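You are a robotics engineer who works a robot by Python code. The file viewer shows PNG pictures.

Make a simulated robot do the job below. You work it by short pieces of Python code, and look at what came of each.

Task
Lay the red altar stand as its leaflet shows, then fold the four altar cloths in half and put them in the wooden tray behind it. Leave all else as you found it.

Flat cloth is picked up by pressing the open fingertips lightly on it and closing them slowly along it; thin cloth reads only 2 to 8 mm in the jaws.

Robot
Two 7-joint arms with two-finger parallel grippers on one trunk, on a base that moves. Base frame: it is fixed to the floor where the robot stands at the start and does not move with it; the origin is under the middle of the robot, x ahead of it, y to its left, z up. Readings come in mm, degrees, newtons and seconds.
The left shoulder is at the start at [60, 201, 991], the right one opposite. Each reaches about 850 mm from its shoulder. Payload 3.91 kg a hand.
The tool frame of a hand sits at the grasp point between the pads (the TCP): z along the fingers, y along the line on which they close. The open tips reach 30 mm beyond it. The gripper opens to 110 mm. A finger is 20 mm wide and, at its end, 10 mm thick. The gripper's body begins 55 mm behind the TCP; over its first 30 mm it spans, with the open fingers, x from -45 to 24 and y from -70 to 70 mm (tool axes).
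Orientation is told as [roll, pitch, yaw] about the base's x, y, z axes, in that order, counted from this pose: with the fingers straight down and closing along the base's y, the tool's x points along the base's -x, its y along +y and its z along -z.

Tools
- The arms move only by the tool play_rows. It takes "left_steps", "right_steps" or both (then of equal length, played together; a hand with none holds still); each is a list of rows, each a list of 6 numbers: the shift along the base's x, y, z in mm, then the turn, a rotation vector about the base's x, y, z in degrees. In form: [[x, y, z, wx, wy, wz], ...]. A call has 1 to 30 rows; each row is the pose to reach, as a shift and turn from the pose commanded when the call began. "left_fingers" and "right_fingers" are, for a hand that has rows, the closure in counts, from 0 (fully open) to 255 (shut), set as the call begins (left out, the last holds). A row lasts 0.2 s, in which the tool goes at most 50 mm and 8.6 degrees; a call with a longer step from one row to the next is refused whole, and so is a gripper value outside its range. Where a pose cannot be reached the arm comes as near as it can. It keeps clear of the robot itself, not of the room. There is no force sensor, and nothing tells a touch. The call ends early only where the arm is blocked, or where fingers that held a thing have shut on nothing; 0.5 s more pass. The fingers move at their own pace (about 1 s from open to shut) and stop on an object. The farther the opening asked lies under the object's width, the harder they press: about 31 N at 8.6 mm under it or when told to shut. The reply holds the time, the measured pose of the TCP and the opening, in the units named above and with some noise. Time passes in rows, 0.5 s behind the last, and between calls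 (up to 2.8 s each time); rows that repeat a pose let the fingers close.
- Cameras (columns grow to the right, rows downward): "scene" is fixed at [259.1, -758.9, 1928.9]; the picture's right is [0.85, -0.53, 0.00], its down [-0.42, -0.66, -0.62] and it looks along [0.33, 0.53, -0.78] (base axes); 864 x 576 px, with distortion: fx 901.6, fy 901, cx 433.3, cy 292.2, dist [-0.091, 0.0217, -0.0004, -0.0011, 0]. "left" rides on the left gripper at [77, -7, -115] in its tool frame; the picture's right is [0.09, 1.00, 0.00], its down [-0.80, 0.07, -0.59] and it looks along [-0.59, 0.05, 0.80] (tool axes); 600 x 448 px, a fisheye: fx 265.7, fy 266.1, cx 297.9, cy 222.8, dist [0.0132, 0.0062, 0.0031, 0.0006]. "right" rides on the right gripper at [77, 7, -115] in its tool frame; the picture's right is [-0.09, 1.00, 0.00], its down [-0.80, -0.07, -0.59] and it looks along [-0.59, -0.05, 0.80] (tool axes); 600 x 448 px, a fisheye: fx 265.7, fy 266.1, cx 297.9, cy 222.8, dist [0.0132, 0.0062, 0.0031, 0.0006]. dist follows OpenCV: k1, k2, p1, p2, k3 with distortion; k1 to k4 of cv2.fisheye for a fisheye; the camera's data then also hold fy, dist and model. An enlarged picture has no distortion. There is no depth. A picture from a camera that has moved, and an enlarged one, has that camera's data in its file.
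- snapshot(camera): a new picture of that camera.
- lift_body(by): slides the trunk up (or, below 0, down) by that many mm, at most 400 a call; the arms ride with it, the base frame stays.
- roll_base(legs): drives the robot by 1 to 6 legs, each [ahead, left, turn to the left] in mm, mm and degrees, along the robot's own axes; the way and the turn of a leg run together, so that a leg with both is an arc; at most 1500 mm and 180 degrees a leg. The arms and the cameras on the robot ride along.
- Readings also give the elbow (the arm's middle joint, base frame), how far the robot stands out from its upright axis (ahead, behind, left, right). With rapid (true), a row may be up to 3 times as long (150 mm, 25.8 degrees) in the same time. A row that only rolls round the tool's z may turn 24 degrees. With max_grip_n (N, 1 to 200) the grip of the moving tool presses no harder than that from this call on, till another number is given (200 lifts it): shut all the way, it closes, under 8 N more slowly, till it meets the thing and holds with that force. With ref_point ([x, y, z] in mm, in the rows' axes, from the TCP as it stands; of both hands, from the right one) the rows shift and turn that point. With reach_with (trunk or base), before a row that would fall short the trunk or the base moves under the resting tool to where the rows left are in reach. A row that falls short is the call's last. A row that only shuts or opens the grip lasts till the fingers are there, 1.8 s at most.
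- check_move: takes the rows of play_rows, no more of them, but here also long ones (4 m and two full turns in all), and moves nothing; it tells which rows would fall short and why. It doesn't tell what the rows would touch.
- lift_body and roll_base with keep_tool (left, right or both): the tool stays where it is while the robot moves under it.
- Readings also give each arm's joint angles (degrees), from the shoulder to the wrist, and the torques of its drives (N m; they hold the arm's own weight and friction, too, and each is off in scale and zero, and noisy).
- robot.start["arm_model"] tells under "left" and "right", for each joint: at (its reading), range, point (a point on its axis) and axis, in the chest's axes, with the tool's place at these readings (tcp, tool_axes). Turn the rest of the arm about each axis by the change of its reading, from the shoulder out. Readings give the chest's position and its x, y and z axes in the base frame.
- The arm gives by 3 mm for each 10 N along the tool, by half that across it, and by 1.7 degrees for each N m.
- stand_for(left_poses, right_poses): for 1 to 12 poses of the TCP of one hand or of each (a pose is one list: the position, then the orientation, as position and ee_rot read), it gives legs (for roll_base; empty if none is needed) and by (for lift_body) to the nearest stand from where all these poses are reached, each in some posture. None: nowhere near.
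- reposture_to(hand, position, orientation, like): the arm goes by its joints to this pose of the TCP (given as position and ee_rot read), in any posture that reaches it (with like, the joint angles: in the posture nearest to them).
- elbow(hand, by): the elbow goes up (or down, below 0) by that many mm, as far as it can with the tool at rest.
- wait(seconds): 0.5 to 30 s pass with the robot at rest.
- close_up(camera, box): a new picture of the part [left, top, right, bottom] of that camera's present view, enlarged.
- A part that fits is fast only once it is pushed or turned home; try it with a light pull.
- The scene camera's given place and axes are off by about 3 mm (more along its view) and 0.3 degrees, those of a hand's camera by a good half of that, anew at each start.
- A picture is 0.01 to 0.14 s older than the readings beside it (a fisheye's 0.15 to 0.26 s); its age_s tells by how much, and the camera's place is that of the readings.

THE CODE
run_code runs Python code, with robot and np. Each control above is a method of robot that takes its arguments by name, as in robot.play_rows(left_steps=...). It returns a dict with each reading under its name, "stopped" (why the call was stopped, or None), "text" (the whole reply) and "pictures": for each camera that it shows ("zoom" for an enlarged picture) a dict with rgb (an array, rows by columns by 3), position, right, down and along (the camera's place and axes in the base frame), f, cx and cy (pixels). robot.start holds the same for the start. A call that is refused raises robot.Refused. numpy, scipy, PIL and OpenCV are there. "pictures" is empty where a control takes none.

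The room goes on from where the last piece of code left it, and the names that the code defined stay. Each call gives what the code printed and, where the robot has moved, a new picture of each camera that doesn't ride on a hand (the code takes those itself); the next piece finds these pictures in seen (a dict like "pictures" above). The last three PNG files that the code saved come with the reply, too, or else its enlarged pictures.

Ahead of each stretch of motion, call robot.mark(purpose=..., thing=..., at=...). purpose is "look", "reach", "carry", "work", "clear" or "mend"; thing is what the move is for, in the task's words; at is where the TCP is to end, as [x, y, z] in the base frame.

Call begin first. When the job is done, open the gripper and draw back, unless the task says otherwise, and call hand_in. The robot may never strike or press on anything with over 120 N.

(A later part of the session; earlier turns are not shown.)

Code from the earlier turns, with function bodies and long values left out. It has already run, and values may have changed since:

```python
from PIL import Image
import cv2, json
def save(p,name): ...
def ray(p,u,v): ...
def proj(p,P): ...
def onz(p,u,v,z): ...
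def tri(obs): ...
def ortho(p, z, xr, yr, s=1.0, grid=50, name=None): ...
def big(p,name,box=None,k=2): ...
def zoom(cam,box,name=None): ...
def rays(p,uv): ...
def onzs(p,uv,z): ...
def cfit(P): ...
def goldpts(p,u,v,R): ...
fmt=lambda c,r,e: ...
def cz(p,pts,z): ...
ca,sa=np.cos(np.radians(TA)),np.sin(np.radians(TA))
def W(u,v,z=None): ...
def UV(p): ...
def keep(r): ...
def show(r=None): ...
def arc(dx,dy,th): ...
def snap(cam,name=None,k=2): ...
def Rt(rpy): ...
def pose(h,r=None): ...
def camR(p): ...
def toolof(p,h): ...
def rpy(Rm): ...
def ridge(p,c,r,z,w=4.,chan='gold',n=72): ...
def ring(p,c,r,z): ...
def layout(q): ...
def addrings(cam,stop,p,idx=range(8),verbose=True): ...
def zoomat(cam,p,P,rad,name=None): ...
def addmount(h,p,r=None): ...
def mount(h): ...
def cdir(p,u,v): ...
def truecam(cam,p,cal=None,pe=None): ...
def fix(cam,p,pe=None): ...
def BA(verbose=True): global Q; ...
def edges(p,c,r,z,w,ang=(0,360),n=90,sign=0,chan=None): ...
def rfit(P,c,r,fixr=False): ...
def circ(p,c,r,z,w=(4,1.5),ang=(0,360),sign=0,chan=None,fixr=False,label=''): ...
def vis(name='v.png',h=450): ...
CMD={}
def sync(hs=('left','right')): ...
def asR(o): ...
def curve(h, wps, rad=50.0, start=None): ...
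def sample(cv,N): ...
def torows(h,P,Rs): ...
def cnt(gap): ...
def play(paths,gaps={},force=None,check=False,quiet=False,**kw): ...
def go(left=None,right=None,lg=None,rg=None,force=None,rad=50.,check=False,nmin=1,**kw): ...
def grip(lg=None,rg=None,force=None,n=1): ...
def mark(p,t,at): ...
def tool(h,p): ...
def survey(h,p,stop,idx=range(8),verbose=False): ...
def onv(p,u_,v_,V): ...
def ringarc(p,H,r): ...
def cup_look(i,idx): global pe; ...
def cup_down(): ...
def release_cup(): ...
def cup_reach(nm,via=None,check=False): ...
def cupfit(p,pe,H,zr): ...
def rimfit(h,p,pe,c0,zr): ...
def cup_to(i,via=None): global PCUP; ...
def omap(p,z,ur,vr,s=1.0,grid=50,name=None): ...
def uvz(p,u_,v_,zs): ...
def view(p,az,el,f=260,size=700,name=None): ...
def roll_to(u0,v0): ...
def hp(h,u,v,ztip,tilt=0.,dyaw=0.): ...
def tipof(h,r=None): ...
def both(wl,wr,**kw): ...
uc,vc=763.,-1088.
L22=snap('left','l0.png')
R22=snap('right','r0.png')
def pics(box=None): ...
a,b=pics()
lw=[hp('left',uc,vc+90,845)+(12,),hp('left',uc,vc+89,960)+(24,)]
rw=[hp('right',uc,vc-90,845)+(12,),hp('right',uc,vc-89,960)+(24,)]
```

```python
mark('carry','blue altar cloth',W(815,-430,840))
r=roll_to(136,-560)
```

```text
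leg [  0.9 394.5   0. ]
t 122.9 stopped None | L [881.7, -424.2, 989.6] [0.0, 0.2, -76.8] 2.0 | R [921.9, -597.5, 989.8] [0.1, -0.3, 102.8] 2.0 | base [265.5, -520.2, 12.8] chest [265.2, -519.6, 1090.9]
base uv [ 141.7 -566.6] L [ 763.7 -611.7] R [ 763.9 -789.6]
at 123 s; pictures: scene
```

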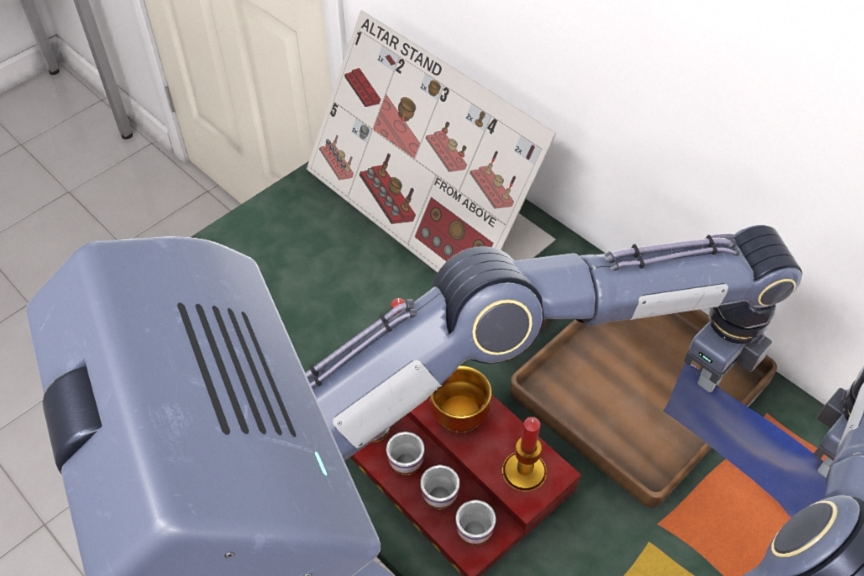

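```python
a,b=pics()
print(tool('left',a)[0].round(1),tool('right',b)[0].round(1))
def vmap(p,u,vr,zr,s=2.5,grid=20):
    zs=np.arange(zr[1],zr[0],-1/s); vs=np.arange(vr[1],vr[0],-1/s); Z,V=np.meshgrid(zs,vs,indexing='ij')
    uv=proj(p,np.stack([u*ca-V*sa,u*sa+V*ca,Z],-1)).astype(np.float32); im=cv2.remap(np.ascontiguousarray(p['rgb']).astype(np.uint8),uv[...,0],uv[...,1],cv2.INTER_CUBIC)
    for z in np.arange(np.ceil(zr[0]/grid)*grid,zr[1],grid):
        r=int(round((zr[1]-z)*s)); cv2.putText(im,str(int(z)),(2,r+4),0,0.35,(0,255,255),1)
        for y in np.arange(np.ceil(vr[0]/grid)*grid,vr[1],grid): cv2.drawMarker(im,(int(round((vr[1]-y)*s)),r),(0,255,255),cv2.MARKER_CROSS,5,1)
    for y in np.arange(np.ceil(vr[0]/grid)*grid,vr[1],grid): cv2.putText(im,str(int(y)),(int(round((vr[1]-y)*s))-16,12),0,0.35,(0,255,255),1)
    return im
zs=fix('scene',zoom('scene',[650,340,864,520])); Image.fromarray(vmap(zs,763,(-850,-540),(810,1010))).save('a.png')
Image.fromarray(np.hstack([omap(fix('left',a),836,(630,990),(-680,-340),2.0,grid=20),omap(fix('right',b),836,(630,990),(-680,-340),2.0,grid=20)])).save('b.png')
```

```text
[ 882.6 -423.7  989.5] [ 922.1 -595.4  990. ]
at 124 s; pictures: hh.png, a.png, b.png
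```

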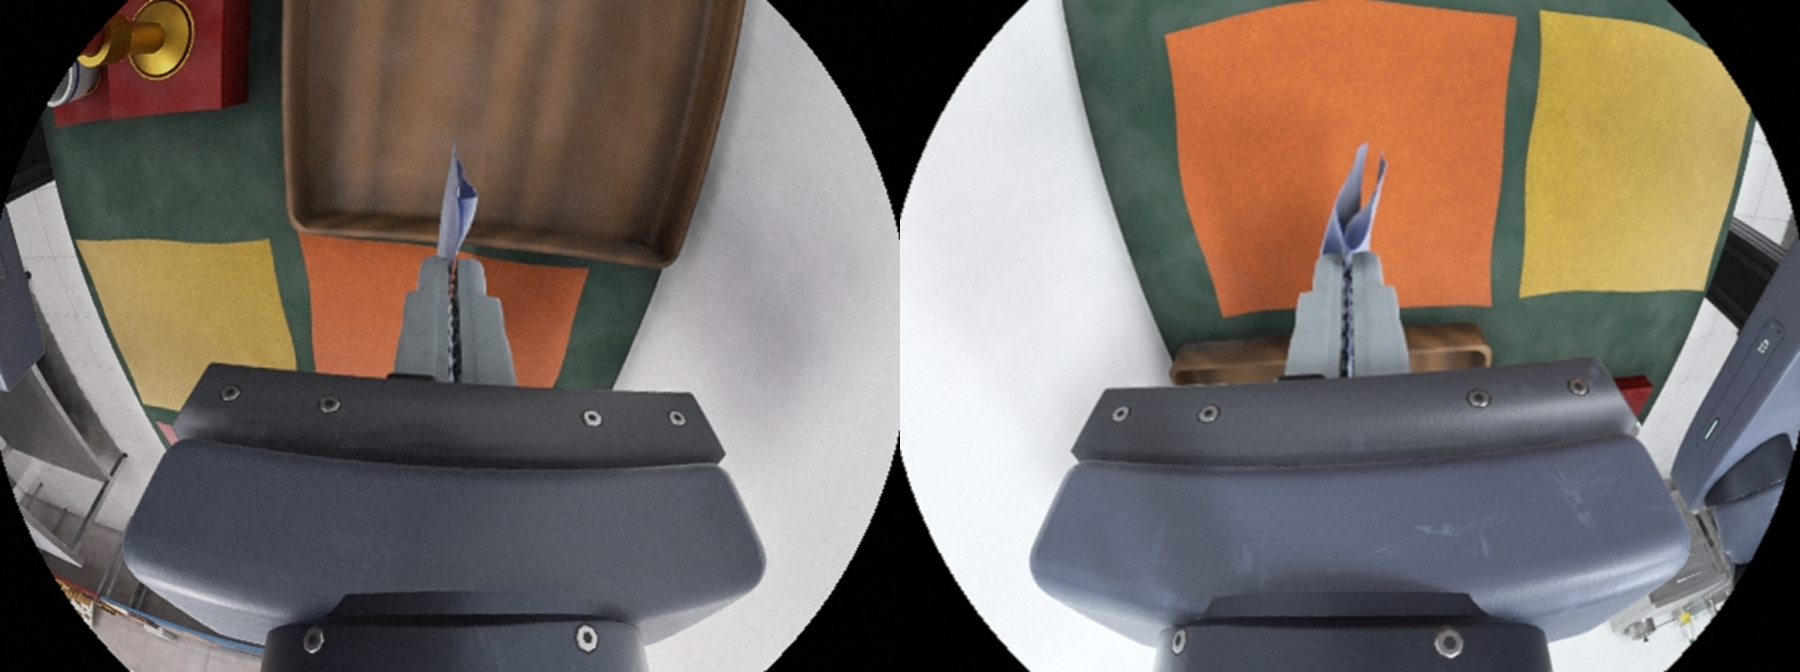

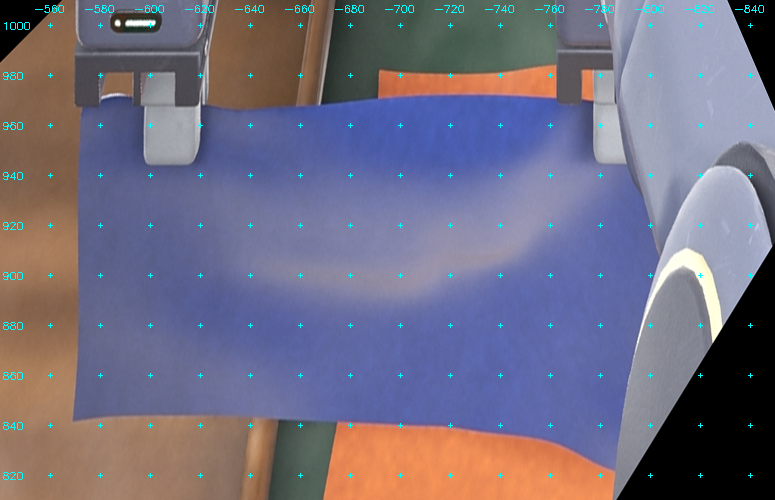

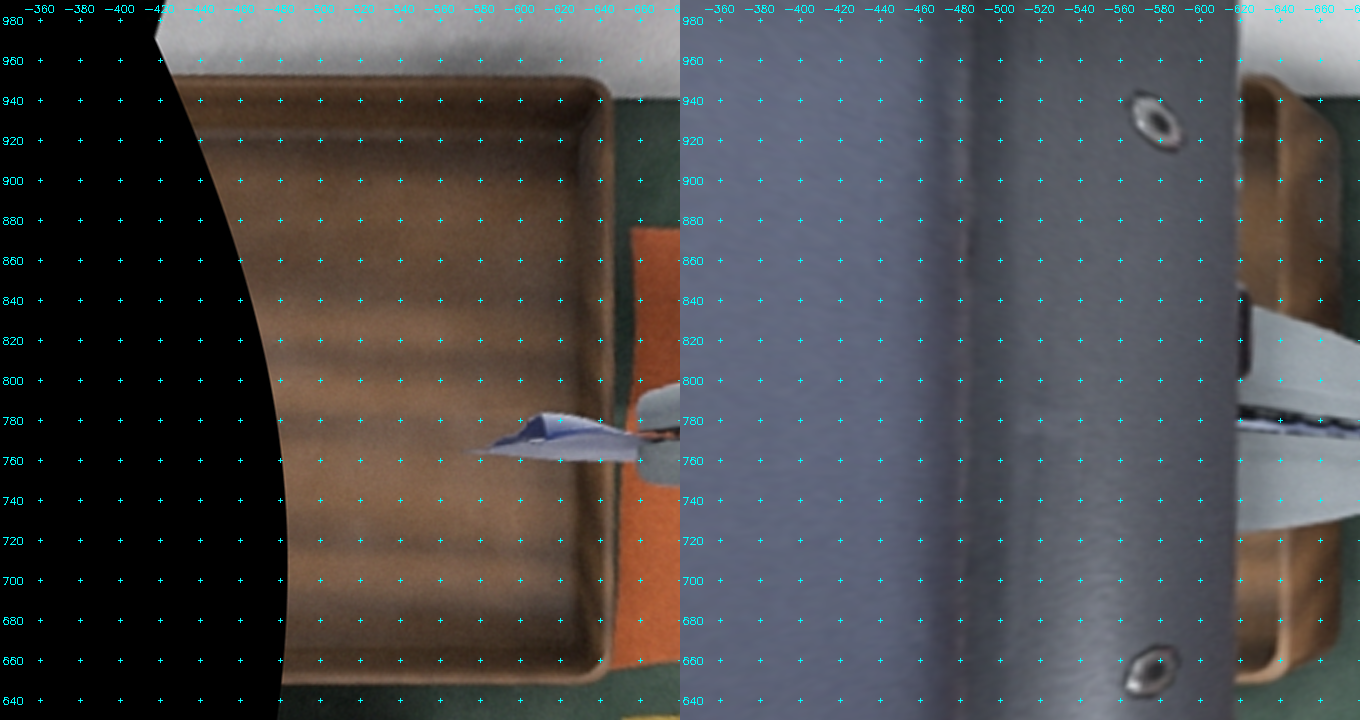

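```python
def resync():
    for h in ('left','right'): CMD[h]=tool(h,snap(h))
resync()
VL,VR=-428.5,-605.5
def pair(pts,vl,vr,dl=0,dr=0):
    return [hp('left',p[0],vl,p[1],p[2],dl)+(p[3],) for p in pts],[hp('right',p[0],vr,p[1],p[2],dr)+(p[3],) for p in pts]
lw,rw=pair([(900,972,24,34),(920,940,30,16)],VL,VR)
l2,r2=pair([(912,915,30,14),(888,903,30,16),(822,835,30,16),(803,817,30,12)],VL,VR)
both(lw+l2,rw+r2,check=True,rad=25)
mark('carry','blue altar cloth',l2[-1][0]); r=both(lw,rw,rad=25)
print(r['left_elbow'],r['right_elbow'])
pics();
```

```text
every row is in reach
left rows 10 at [977.0, -213.3, 966.1] [29.8, -0.3, -77.2] err [-1.2  0.6  0.1] gap 2.0 tq [-7.11, -20.75, 1.56, -5.98, -0.22, -0.64, -0.13] t 126.6
right rows 10 at [1017.9, -387.5, 966.5] [-29.8, 0.1, 103.0] err [-0.1 -1.1  0.5] gap 2.0 tq [-6.86, -22.42, 1.11, -6.55, -0.22, -0.51, -0.16] t 126.6
tips [ 918.9 -427.8  940.1] [ 919.6 -606.6  940.5]
[573.0, -232.0, 1230.0] [661.0, -582.0, 1205.0]
at 127 s; pictures: scene, hh.png
```

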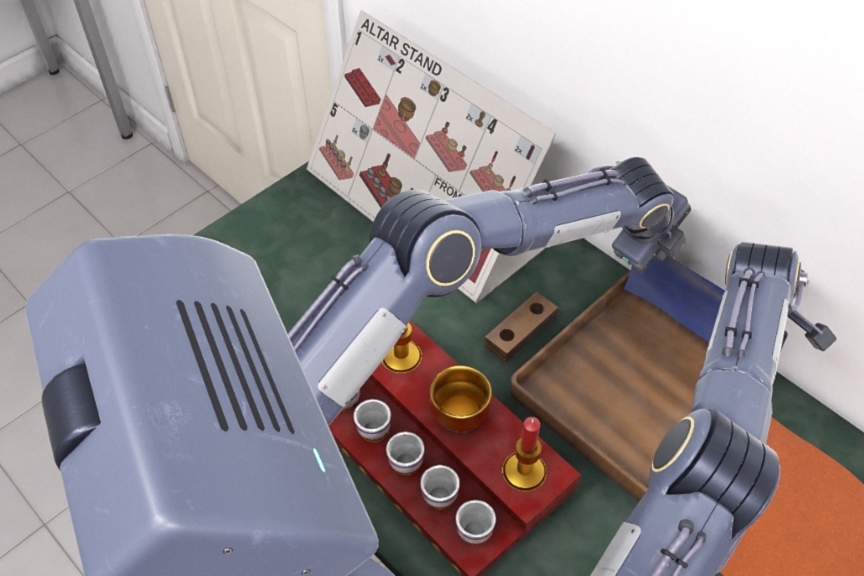

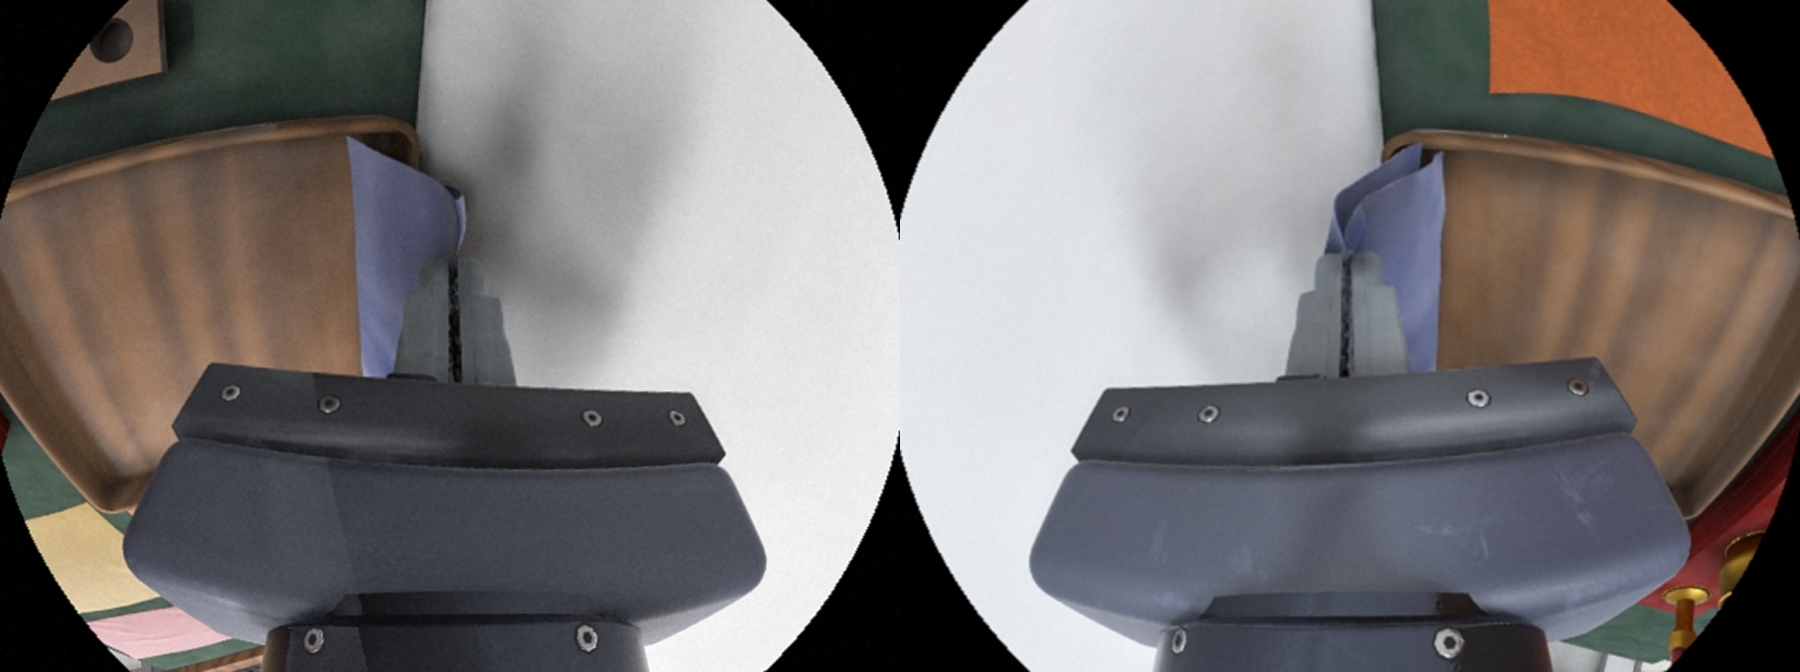

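```python
r=both(l2,r2,rad=20)
pics(); zoom('scene',[500,240,800,440],'a.png');
```

```text
left rows 12 at [862.5, -240.0, 843.5] [29.9, -0.3, -77.1] err [-1.7  0.3  0.5] gap 2.0 tq [-6.18, -18.34, 0.55, -3.76, -0.15, -0.38, -0.11] t 129.8
right rows 12 at [902.6, -414.5, 843.2] [-29.9, 0.1, 103.0] err [-1.4 -1.8  0.2] gap 2.0 tq [-6.08, -18.51, 0.31, -5.47, -0.03, -0.11, -0.12] t 129.8
tips [ 801.4 -428.   817.5] [ 801.2 -607.   817.2]
at 130 s; pictures: scene, hh.png, a.png
```

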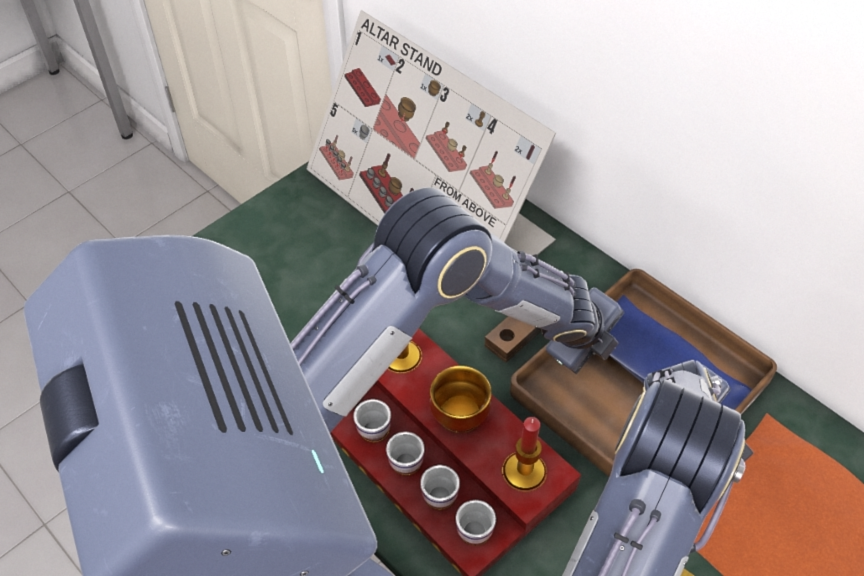

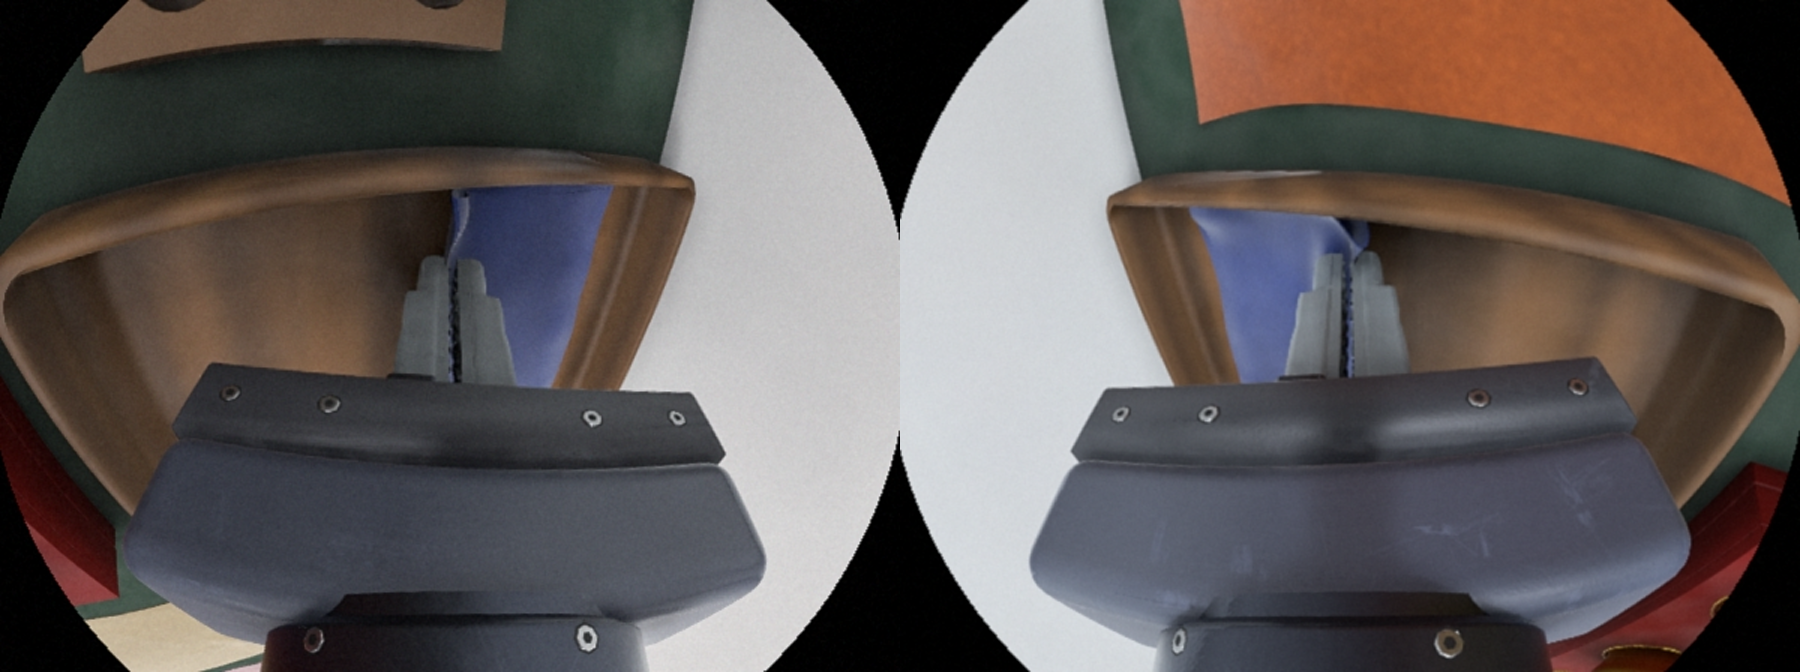

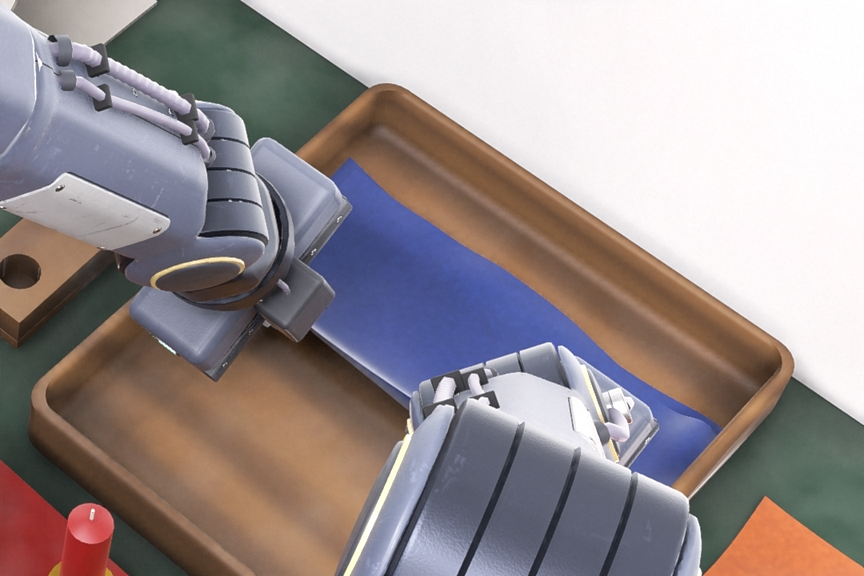

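```python
lw,rw=pair([(790,840,30,12),(775,910,15,30)],VL,VR)
mark('clear','blue altar cloth',lw[-1][0]); grip(lg=20,rg=20); r=both(lw,rw,rad=15)
a,b=pics(); zs=fix('scene',zoom('scene',[500,240,800,440],'a.png'))
Image.fromarray(np.hstack([omap(fix('left',a),808,(640,970),(-660,-360),2.0,grid=20),omap(fix('right',b),808,(640,970),(-660,-360),2.0,grid=20),omap(zs,808,(640,970),(-660,-360),2.0,grid=20)])).save('b.png')
```

```text
left rows 1 at [861.8, -240.0, 843.4] [30.1, 0.1, -77.2] err [-2.4  0.3  0.4] gap 20.1 tq [-6.74, -17.63, 0.62, -4.1, -0.08, -0.56, -0.07] t 131.4
right rows 1 at [903.2, -413.6, 842.5] [-29.8, 0.2, 103.0] err [-0.8 -0.9 -0.5] gap 20.1 tq [-6.63, -18.47, 0.25, -5.5, -0.05, -0.43, -0.09] t 131.4
left rows 7 at [842.7, -244.6, 938.7] [15.2, -0.1, -77.1] err [-1.3  0.3 -0.3] gap 20.1 tq [-6.28, -17.07, 2.42, -5.02, -0.06, -0.29, -0.11] t 133.9
right rows 7 at [882.6, -418.5, 939.2] [-14.9, 0.0, 103.0] err [-1.2 -1.1  0.2] gap 20.1 tq [-6.78, -18.21, 2.18, -5.66, -0.04, -0.27, -0.11] t 133.9
tips [ 773.9 -428.   909.7] [ 773.6 -606.3  910.2]
at 134 s; pictures: scene, hh.png, a.png, b.png
```

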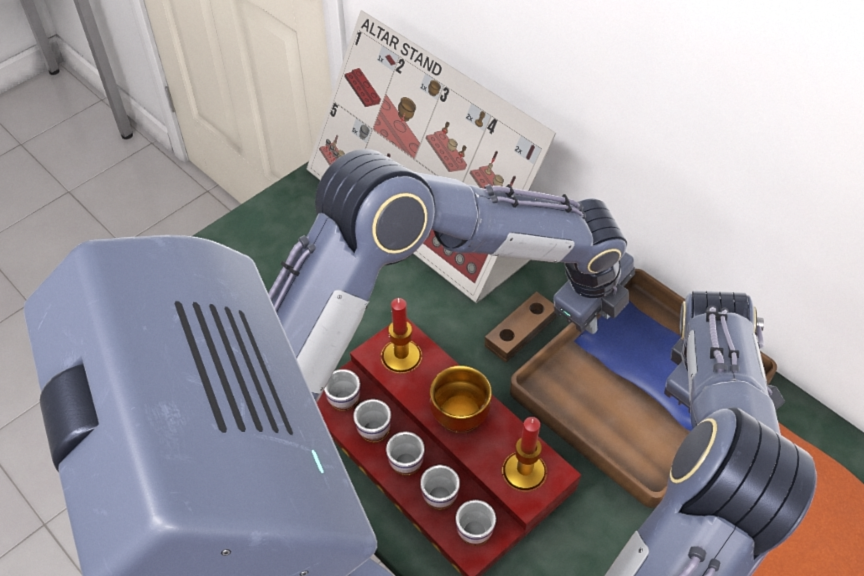

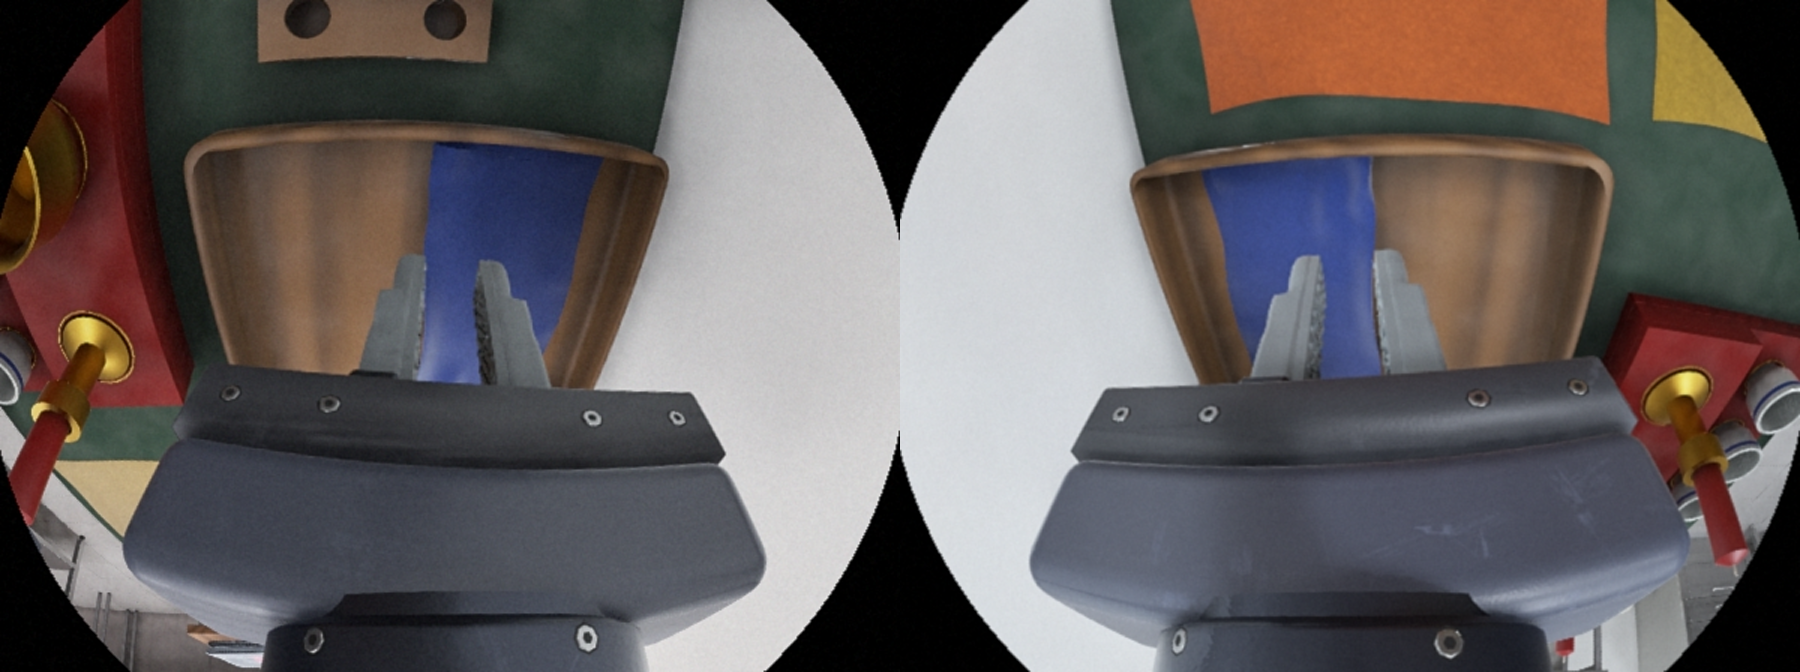

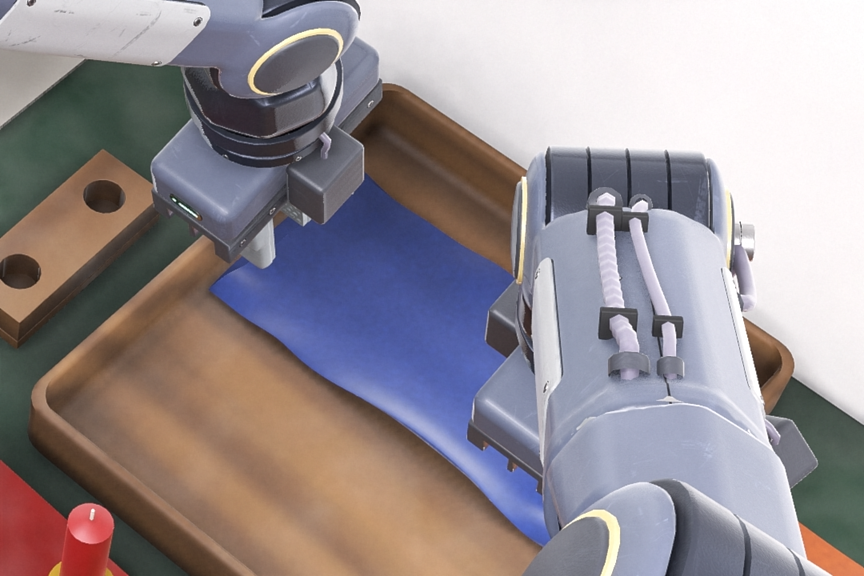

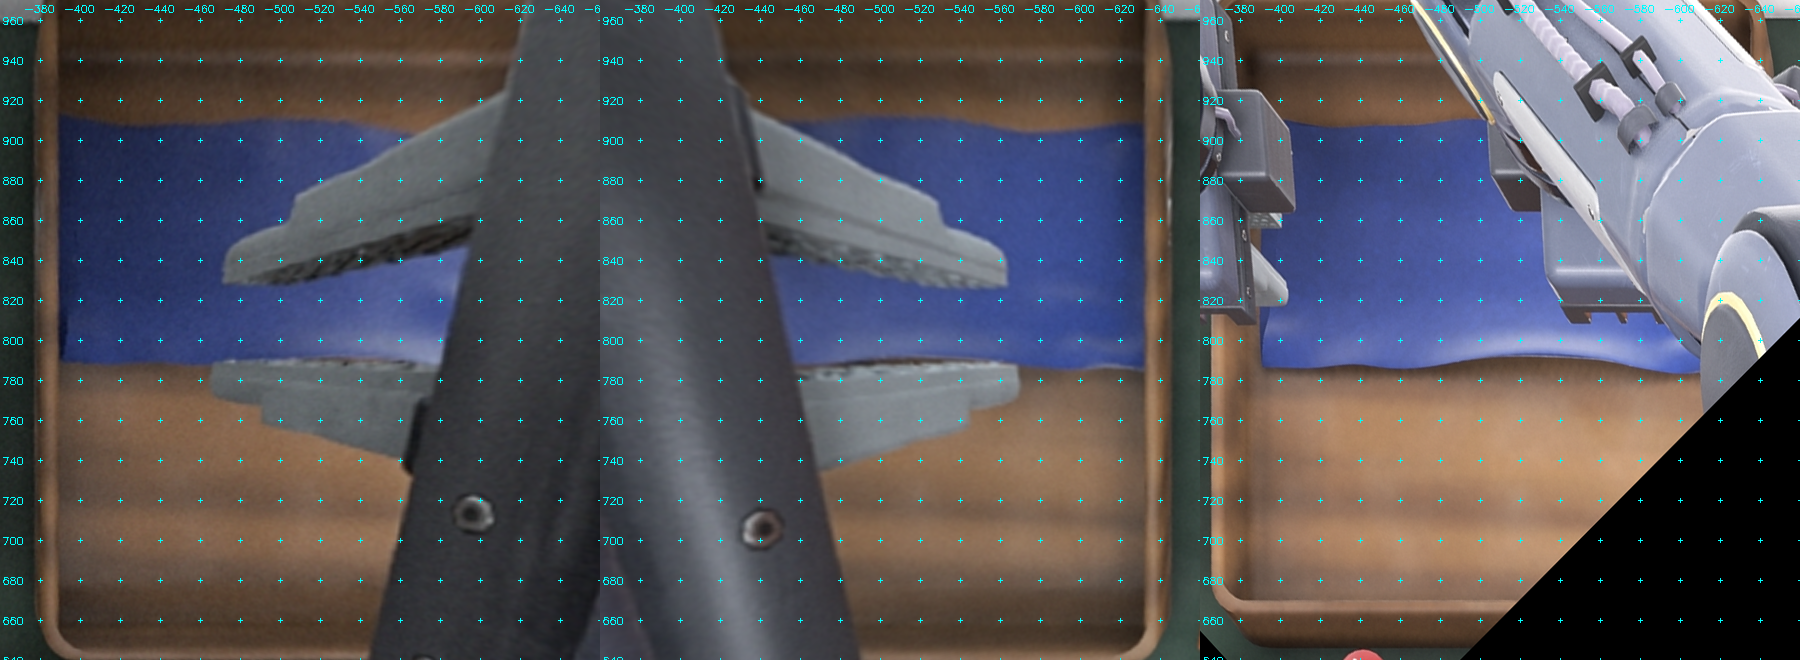

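```python
def reach_cloth(name,ul,ur,vc,via=[],dy=0.,check=False):
    lw=[hp('left',p[0],p[1]+90,p[2]) for p in via]+[hp('left',ul,vc+90,865,0,dy),hp('left',ul,vc+90,799.5,0,dy)+(14,)]
    rw=[hp('right',p[0],p[1]-90,p[2]) for p in via]+[hp('right',ur,vc-90,865,0,dy),hp('right',ur,vc-90,799.5,0,dy)+(14,)]
    if not check: mark('reach',name,lw[-1][0])
    return both(lw,rw,lg=50,rg=50,rad=45,check=check)
def maps(uc,vc,z=801):
    a,b=snap('left'),snap('right')
    Image.fromarray(np.hstack([omap(fix('left',a),z,(uc-160,uc+160),(vc+10,vc+190),2.5,grid=20),omap(fix('right',b),z,(uc-160,uc+160),(vc-190,vc-10),2.5,grid=20)])).save('m.png')
uc,vc=491.5,-795.
reach_cloth('yellow altar cloth',uc,uc,vc,via=[(730,-770,915)],check=True)
r=reach_cloth('yellow altar cloth',uc,uc,vc,via=[(730,-770,915)])
maps(uc,vc); zs=fix('scene',zoom('scene',[560,270,780,440],'a.png')); zoom('scene',[565,285,645,350],'b.png');
```

```text
every row is in reach
left rows 17 at [636.1, -577.3, 831.2] [0.2, -0.1, -76.9] err [-1.4 -0.9  1.7] gap 49.6 tq [-3.83, -13.94, 1.75, -2.34, 0.03, -0.09, -0.06] t 137.6
right rows 17 at [677.1, -753.9, 831.6] [0.0, 0.0, 103.1] err [-0.9 -2.1  2.1] gap 50.0 tq [-3.84, -11.39, 1.38, -1.71, 0.17, -0.05, -0.14] t 137.6
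tips [ 490.  -705.6  801.2] [ 490.2 -886.9  801.6]
at 138 s; pictures: scene, m.png, a.png, b.png
```

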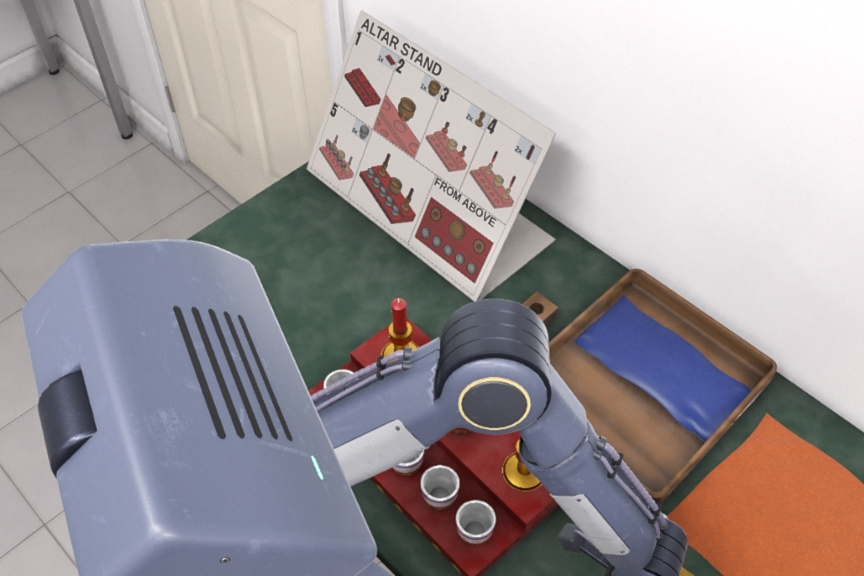

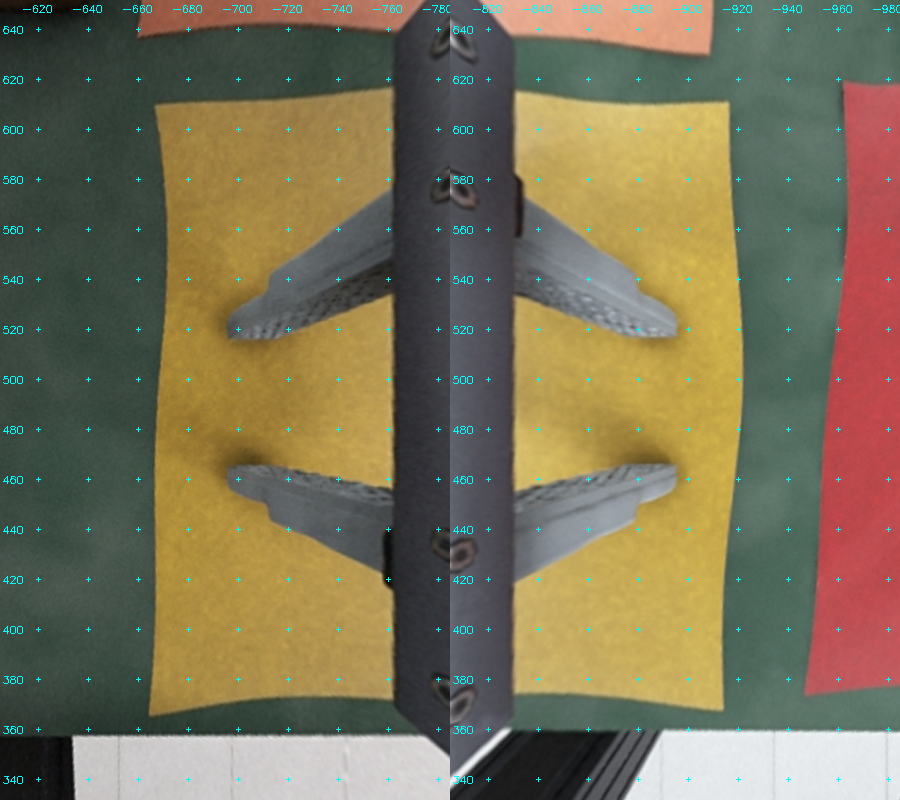

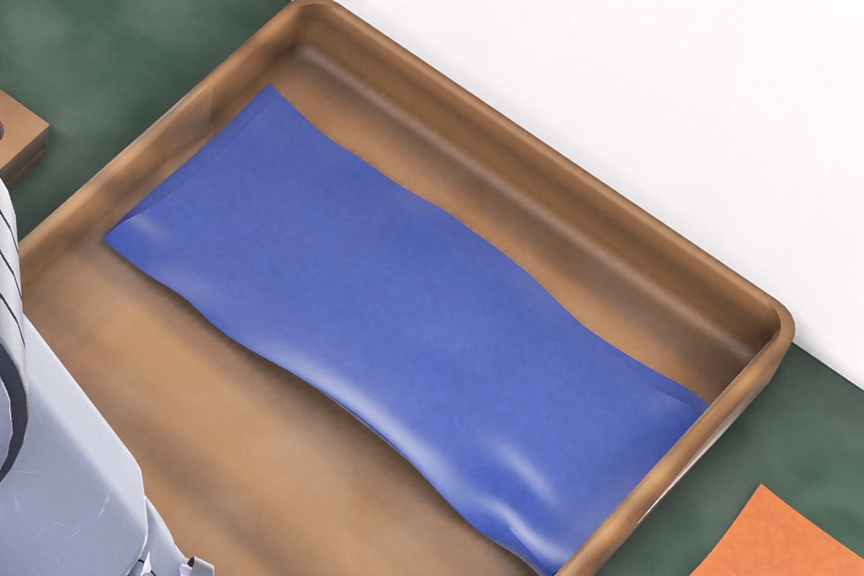

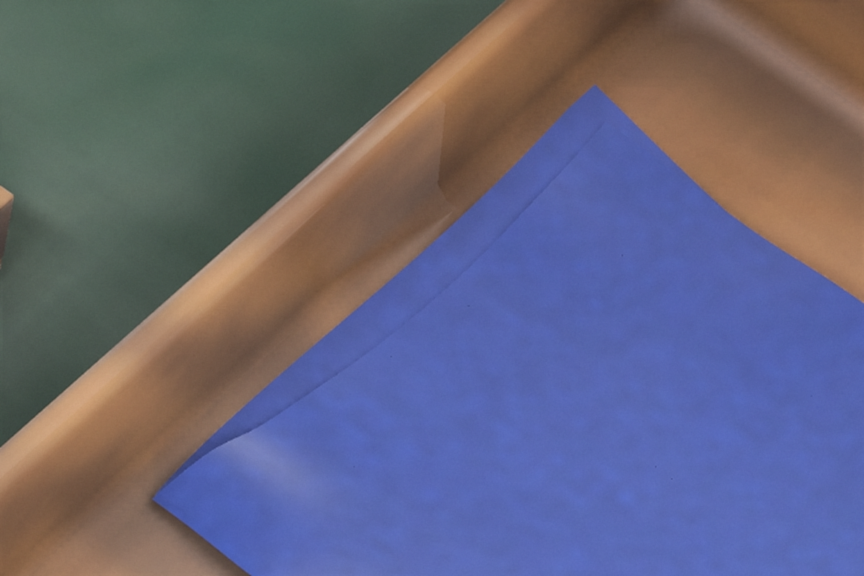

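```python
def pinch_lift(name,ul,ur,vc,ztop=965,dy=0.,uend=None):
    mark('work',name,CMD['left'][0]); grip(lg=0,rg=0,force=7)
    um=(ul+ur)/2
    lw=[hp('left',ul,vc+90,845,0,dy)+(12,),hp('left',um,vc+89,ztop)+(24,)]; rw=[hp('right',ur,vc-90,845,0,dy)+(12,),hp('right',um,vc-89,ztop)+(24,)]
    mark('work',name,lw[-1][0])
    cs={'left':curve('left',lw),'right':curve('right',rw)}; N=max(int(np.ceil(c[0][-1])) for c in cs.values()); paths={}
    for h,c in cs.items():
        P,Rs=sample(c,N); paths[h]=(np.vstack([CMD[h][0][None],CMD[h][0][None],P]),np.concatenate([CMD[h][1][None],CMD[h][1][None],Rs]))
    r=play(paths,{'left':0,'right':0},20); print(tipof('left'),tipof('right')); return r
r=pinch_lift('yellow altar cloth',uc,uc,vc)
pics(); pics([215,90,385,260]);
```

```text
left rows 1 at [636.3, -577.3, 831.2] [-0.1, -0.2, -76.7] err [-1.2 -0.9  1.7] gap 9.5 tq [-3.24, -14.98, 0.85, -2.38, -0.24, -0.16, -0.09] t 141.4
right rows 1 at [677.7, -753.3, 831.6] [-0.1, 0.0, 103.0] err [-0.3 -1.5  2.1] gap 9.9 tq [-2.92, -10.75, 0.28, -0.71, 0.04, 0.09, -0.12] t 141.4
left rows 12 at [636.2, -577.0, 995.2] [0.2, 0.1, -77.1] err [-1.5  0.3  0.2] gap 2.0 tq [-3.66, -14.72, 2.17, -4.34, -0.03, 0.02, -0.1] t 145.1
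right rows 12 at [677.1, -753.2, 994.8] [0.0, 0.0, 103.1] err [-0.7 -2.4 -0.2] gap 2.0 tq [-2.8, -8.62, 1.61, -4.67, 0.04, -0.06, -0.14] t 145.1
[ 490.2 -705.3  965.2] [ 490.3 -886.2  964.8]
at 146 s; pictures: scene, hh.png, zz.png
```

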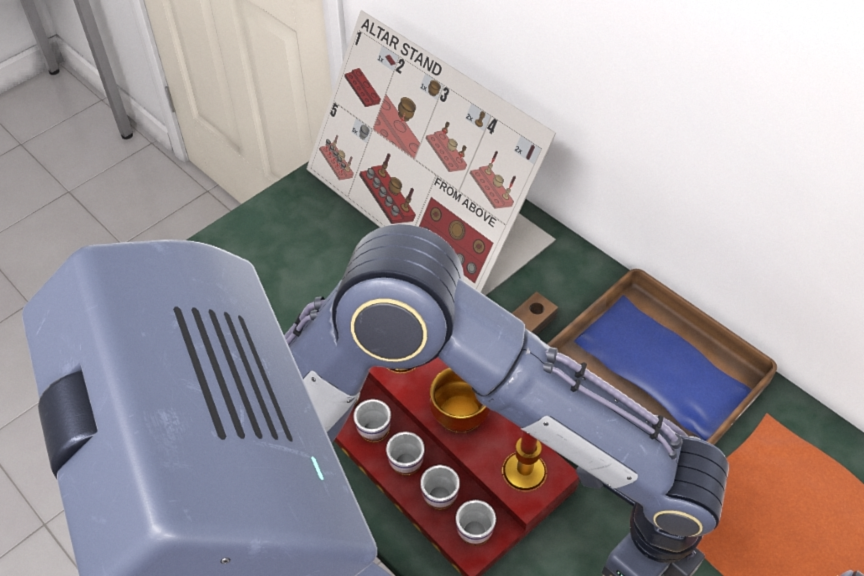

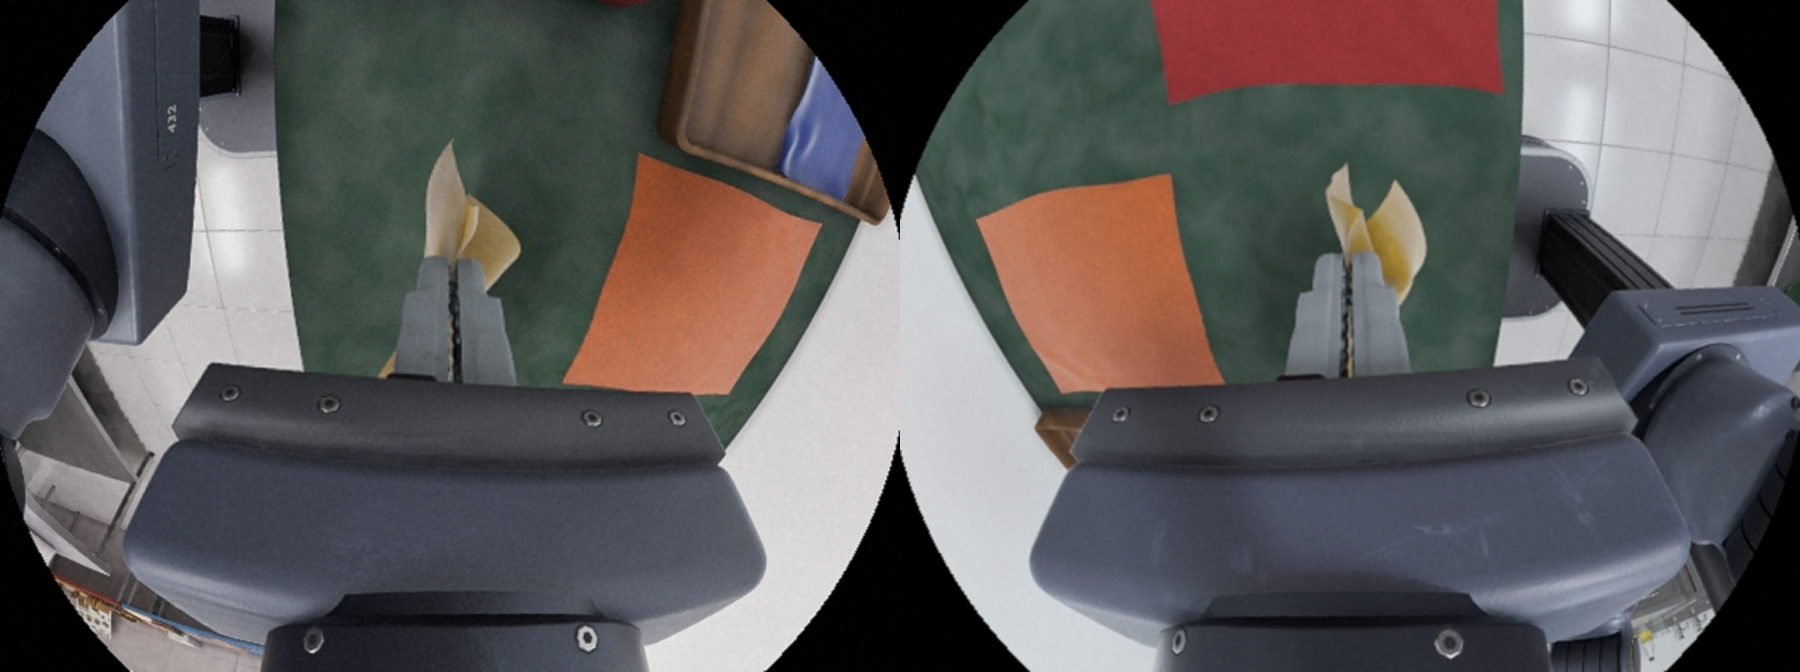

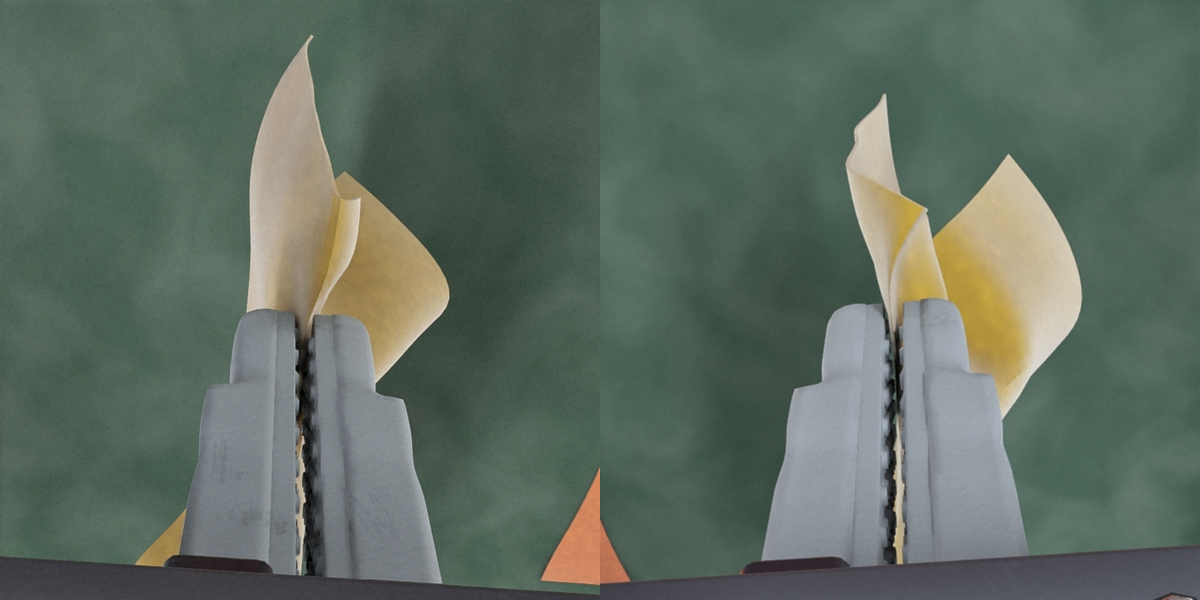

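```python
VL,VR=-421.5,-603.5
lw=[hp('left',730,-705,968,8),hp('left',880,VL,968,24)+(40,),hp('left',905,VL,960,30)+(16,)]
rw=[hp('right',730,-885,968,8),hp('right',880,VR,968,24)+(40,),hp('right',905,VR,960,30)+(16,)]
mark('carry','yellow altar cloth',hp('left',803,VL,821,30)[0]); r=both(lw,rw,rad=60)
pics(); zoom('scene',[560,200,820,400],'a.png');
```

```text
left rows 17 at [960.5, -209.3, 985.7] [30.0, -0.1, -77.0] err [-1.5  1.2 -0.3] gap 2.0 tq [-5.84, -21.03, 0.99, -5.96, -0.52, -0.6, -0.1] t 150.1
right rows 17 at [1002.3, -386.8, 985.9] [-30.1, -0.1, 102.9] err [-0.6  1.  -0.1] gap 2.0 tq [-6.64, -21.19, 0.46, -6.69, -0.45, -0.26, -0.12] t 150.1
tips [ 903.8 -420.   959.7] [ 904.6 -602.3  959.9]
at 151 s; pictures: scene, hh.png, a.png
```

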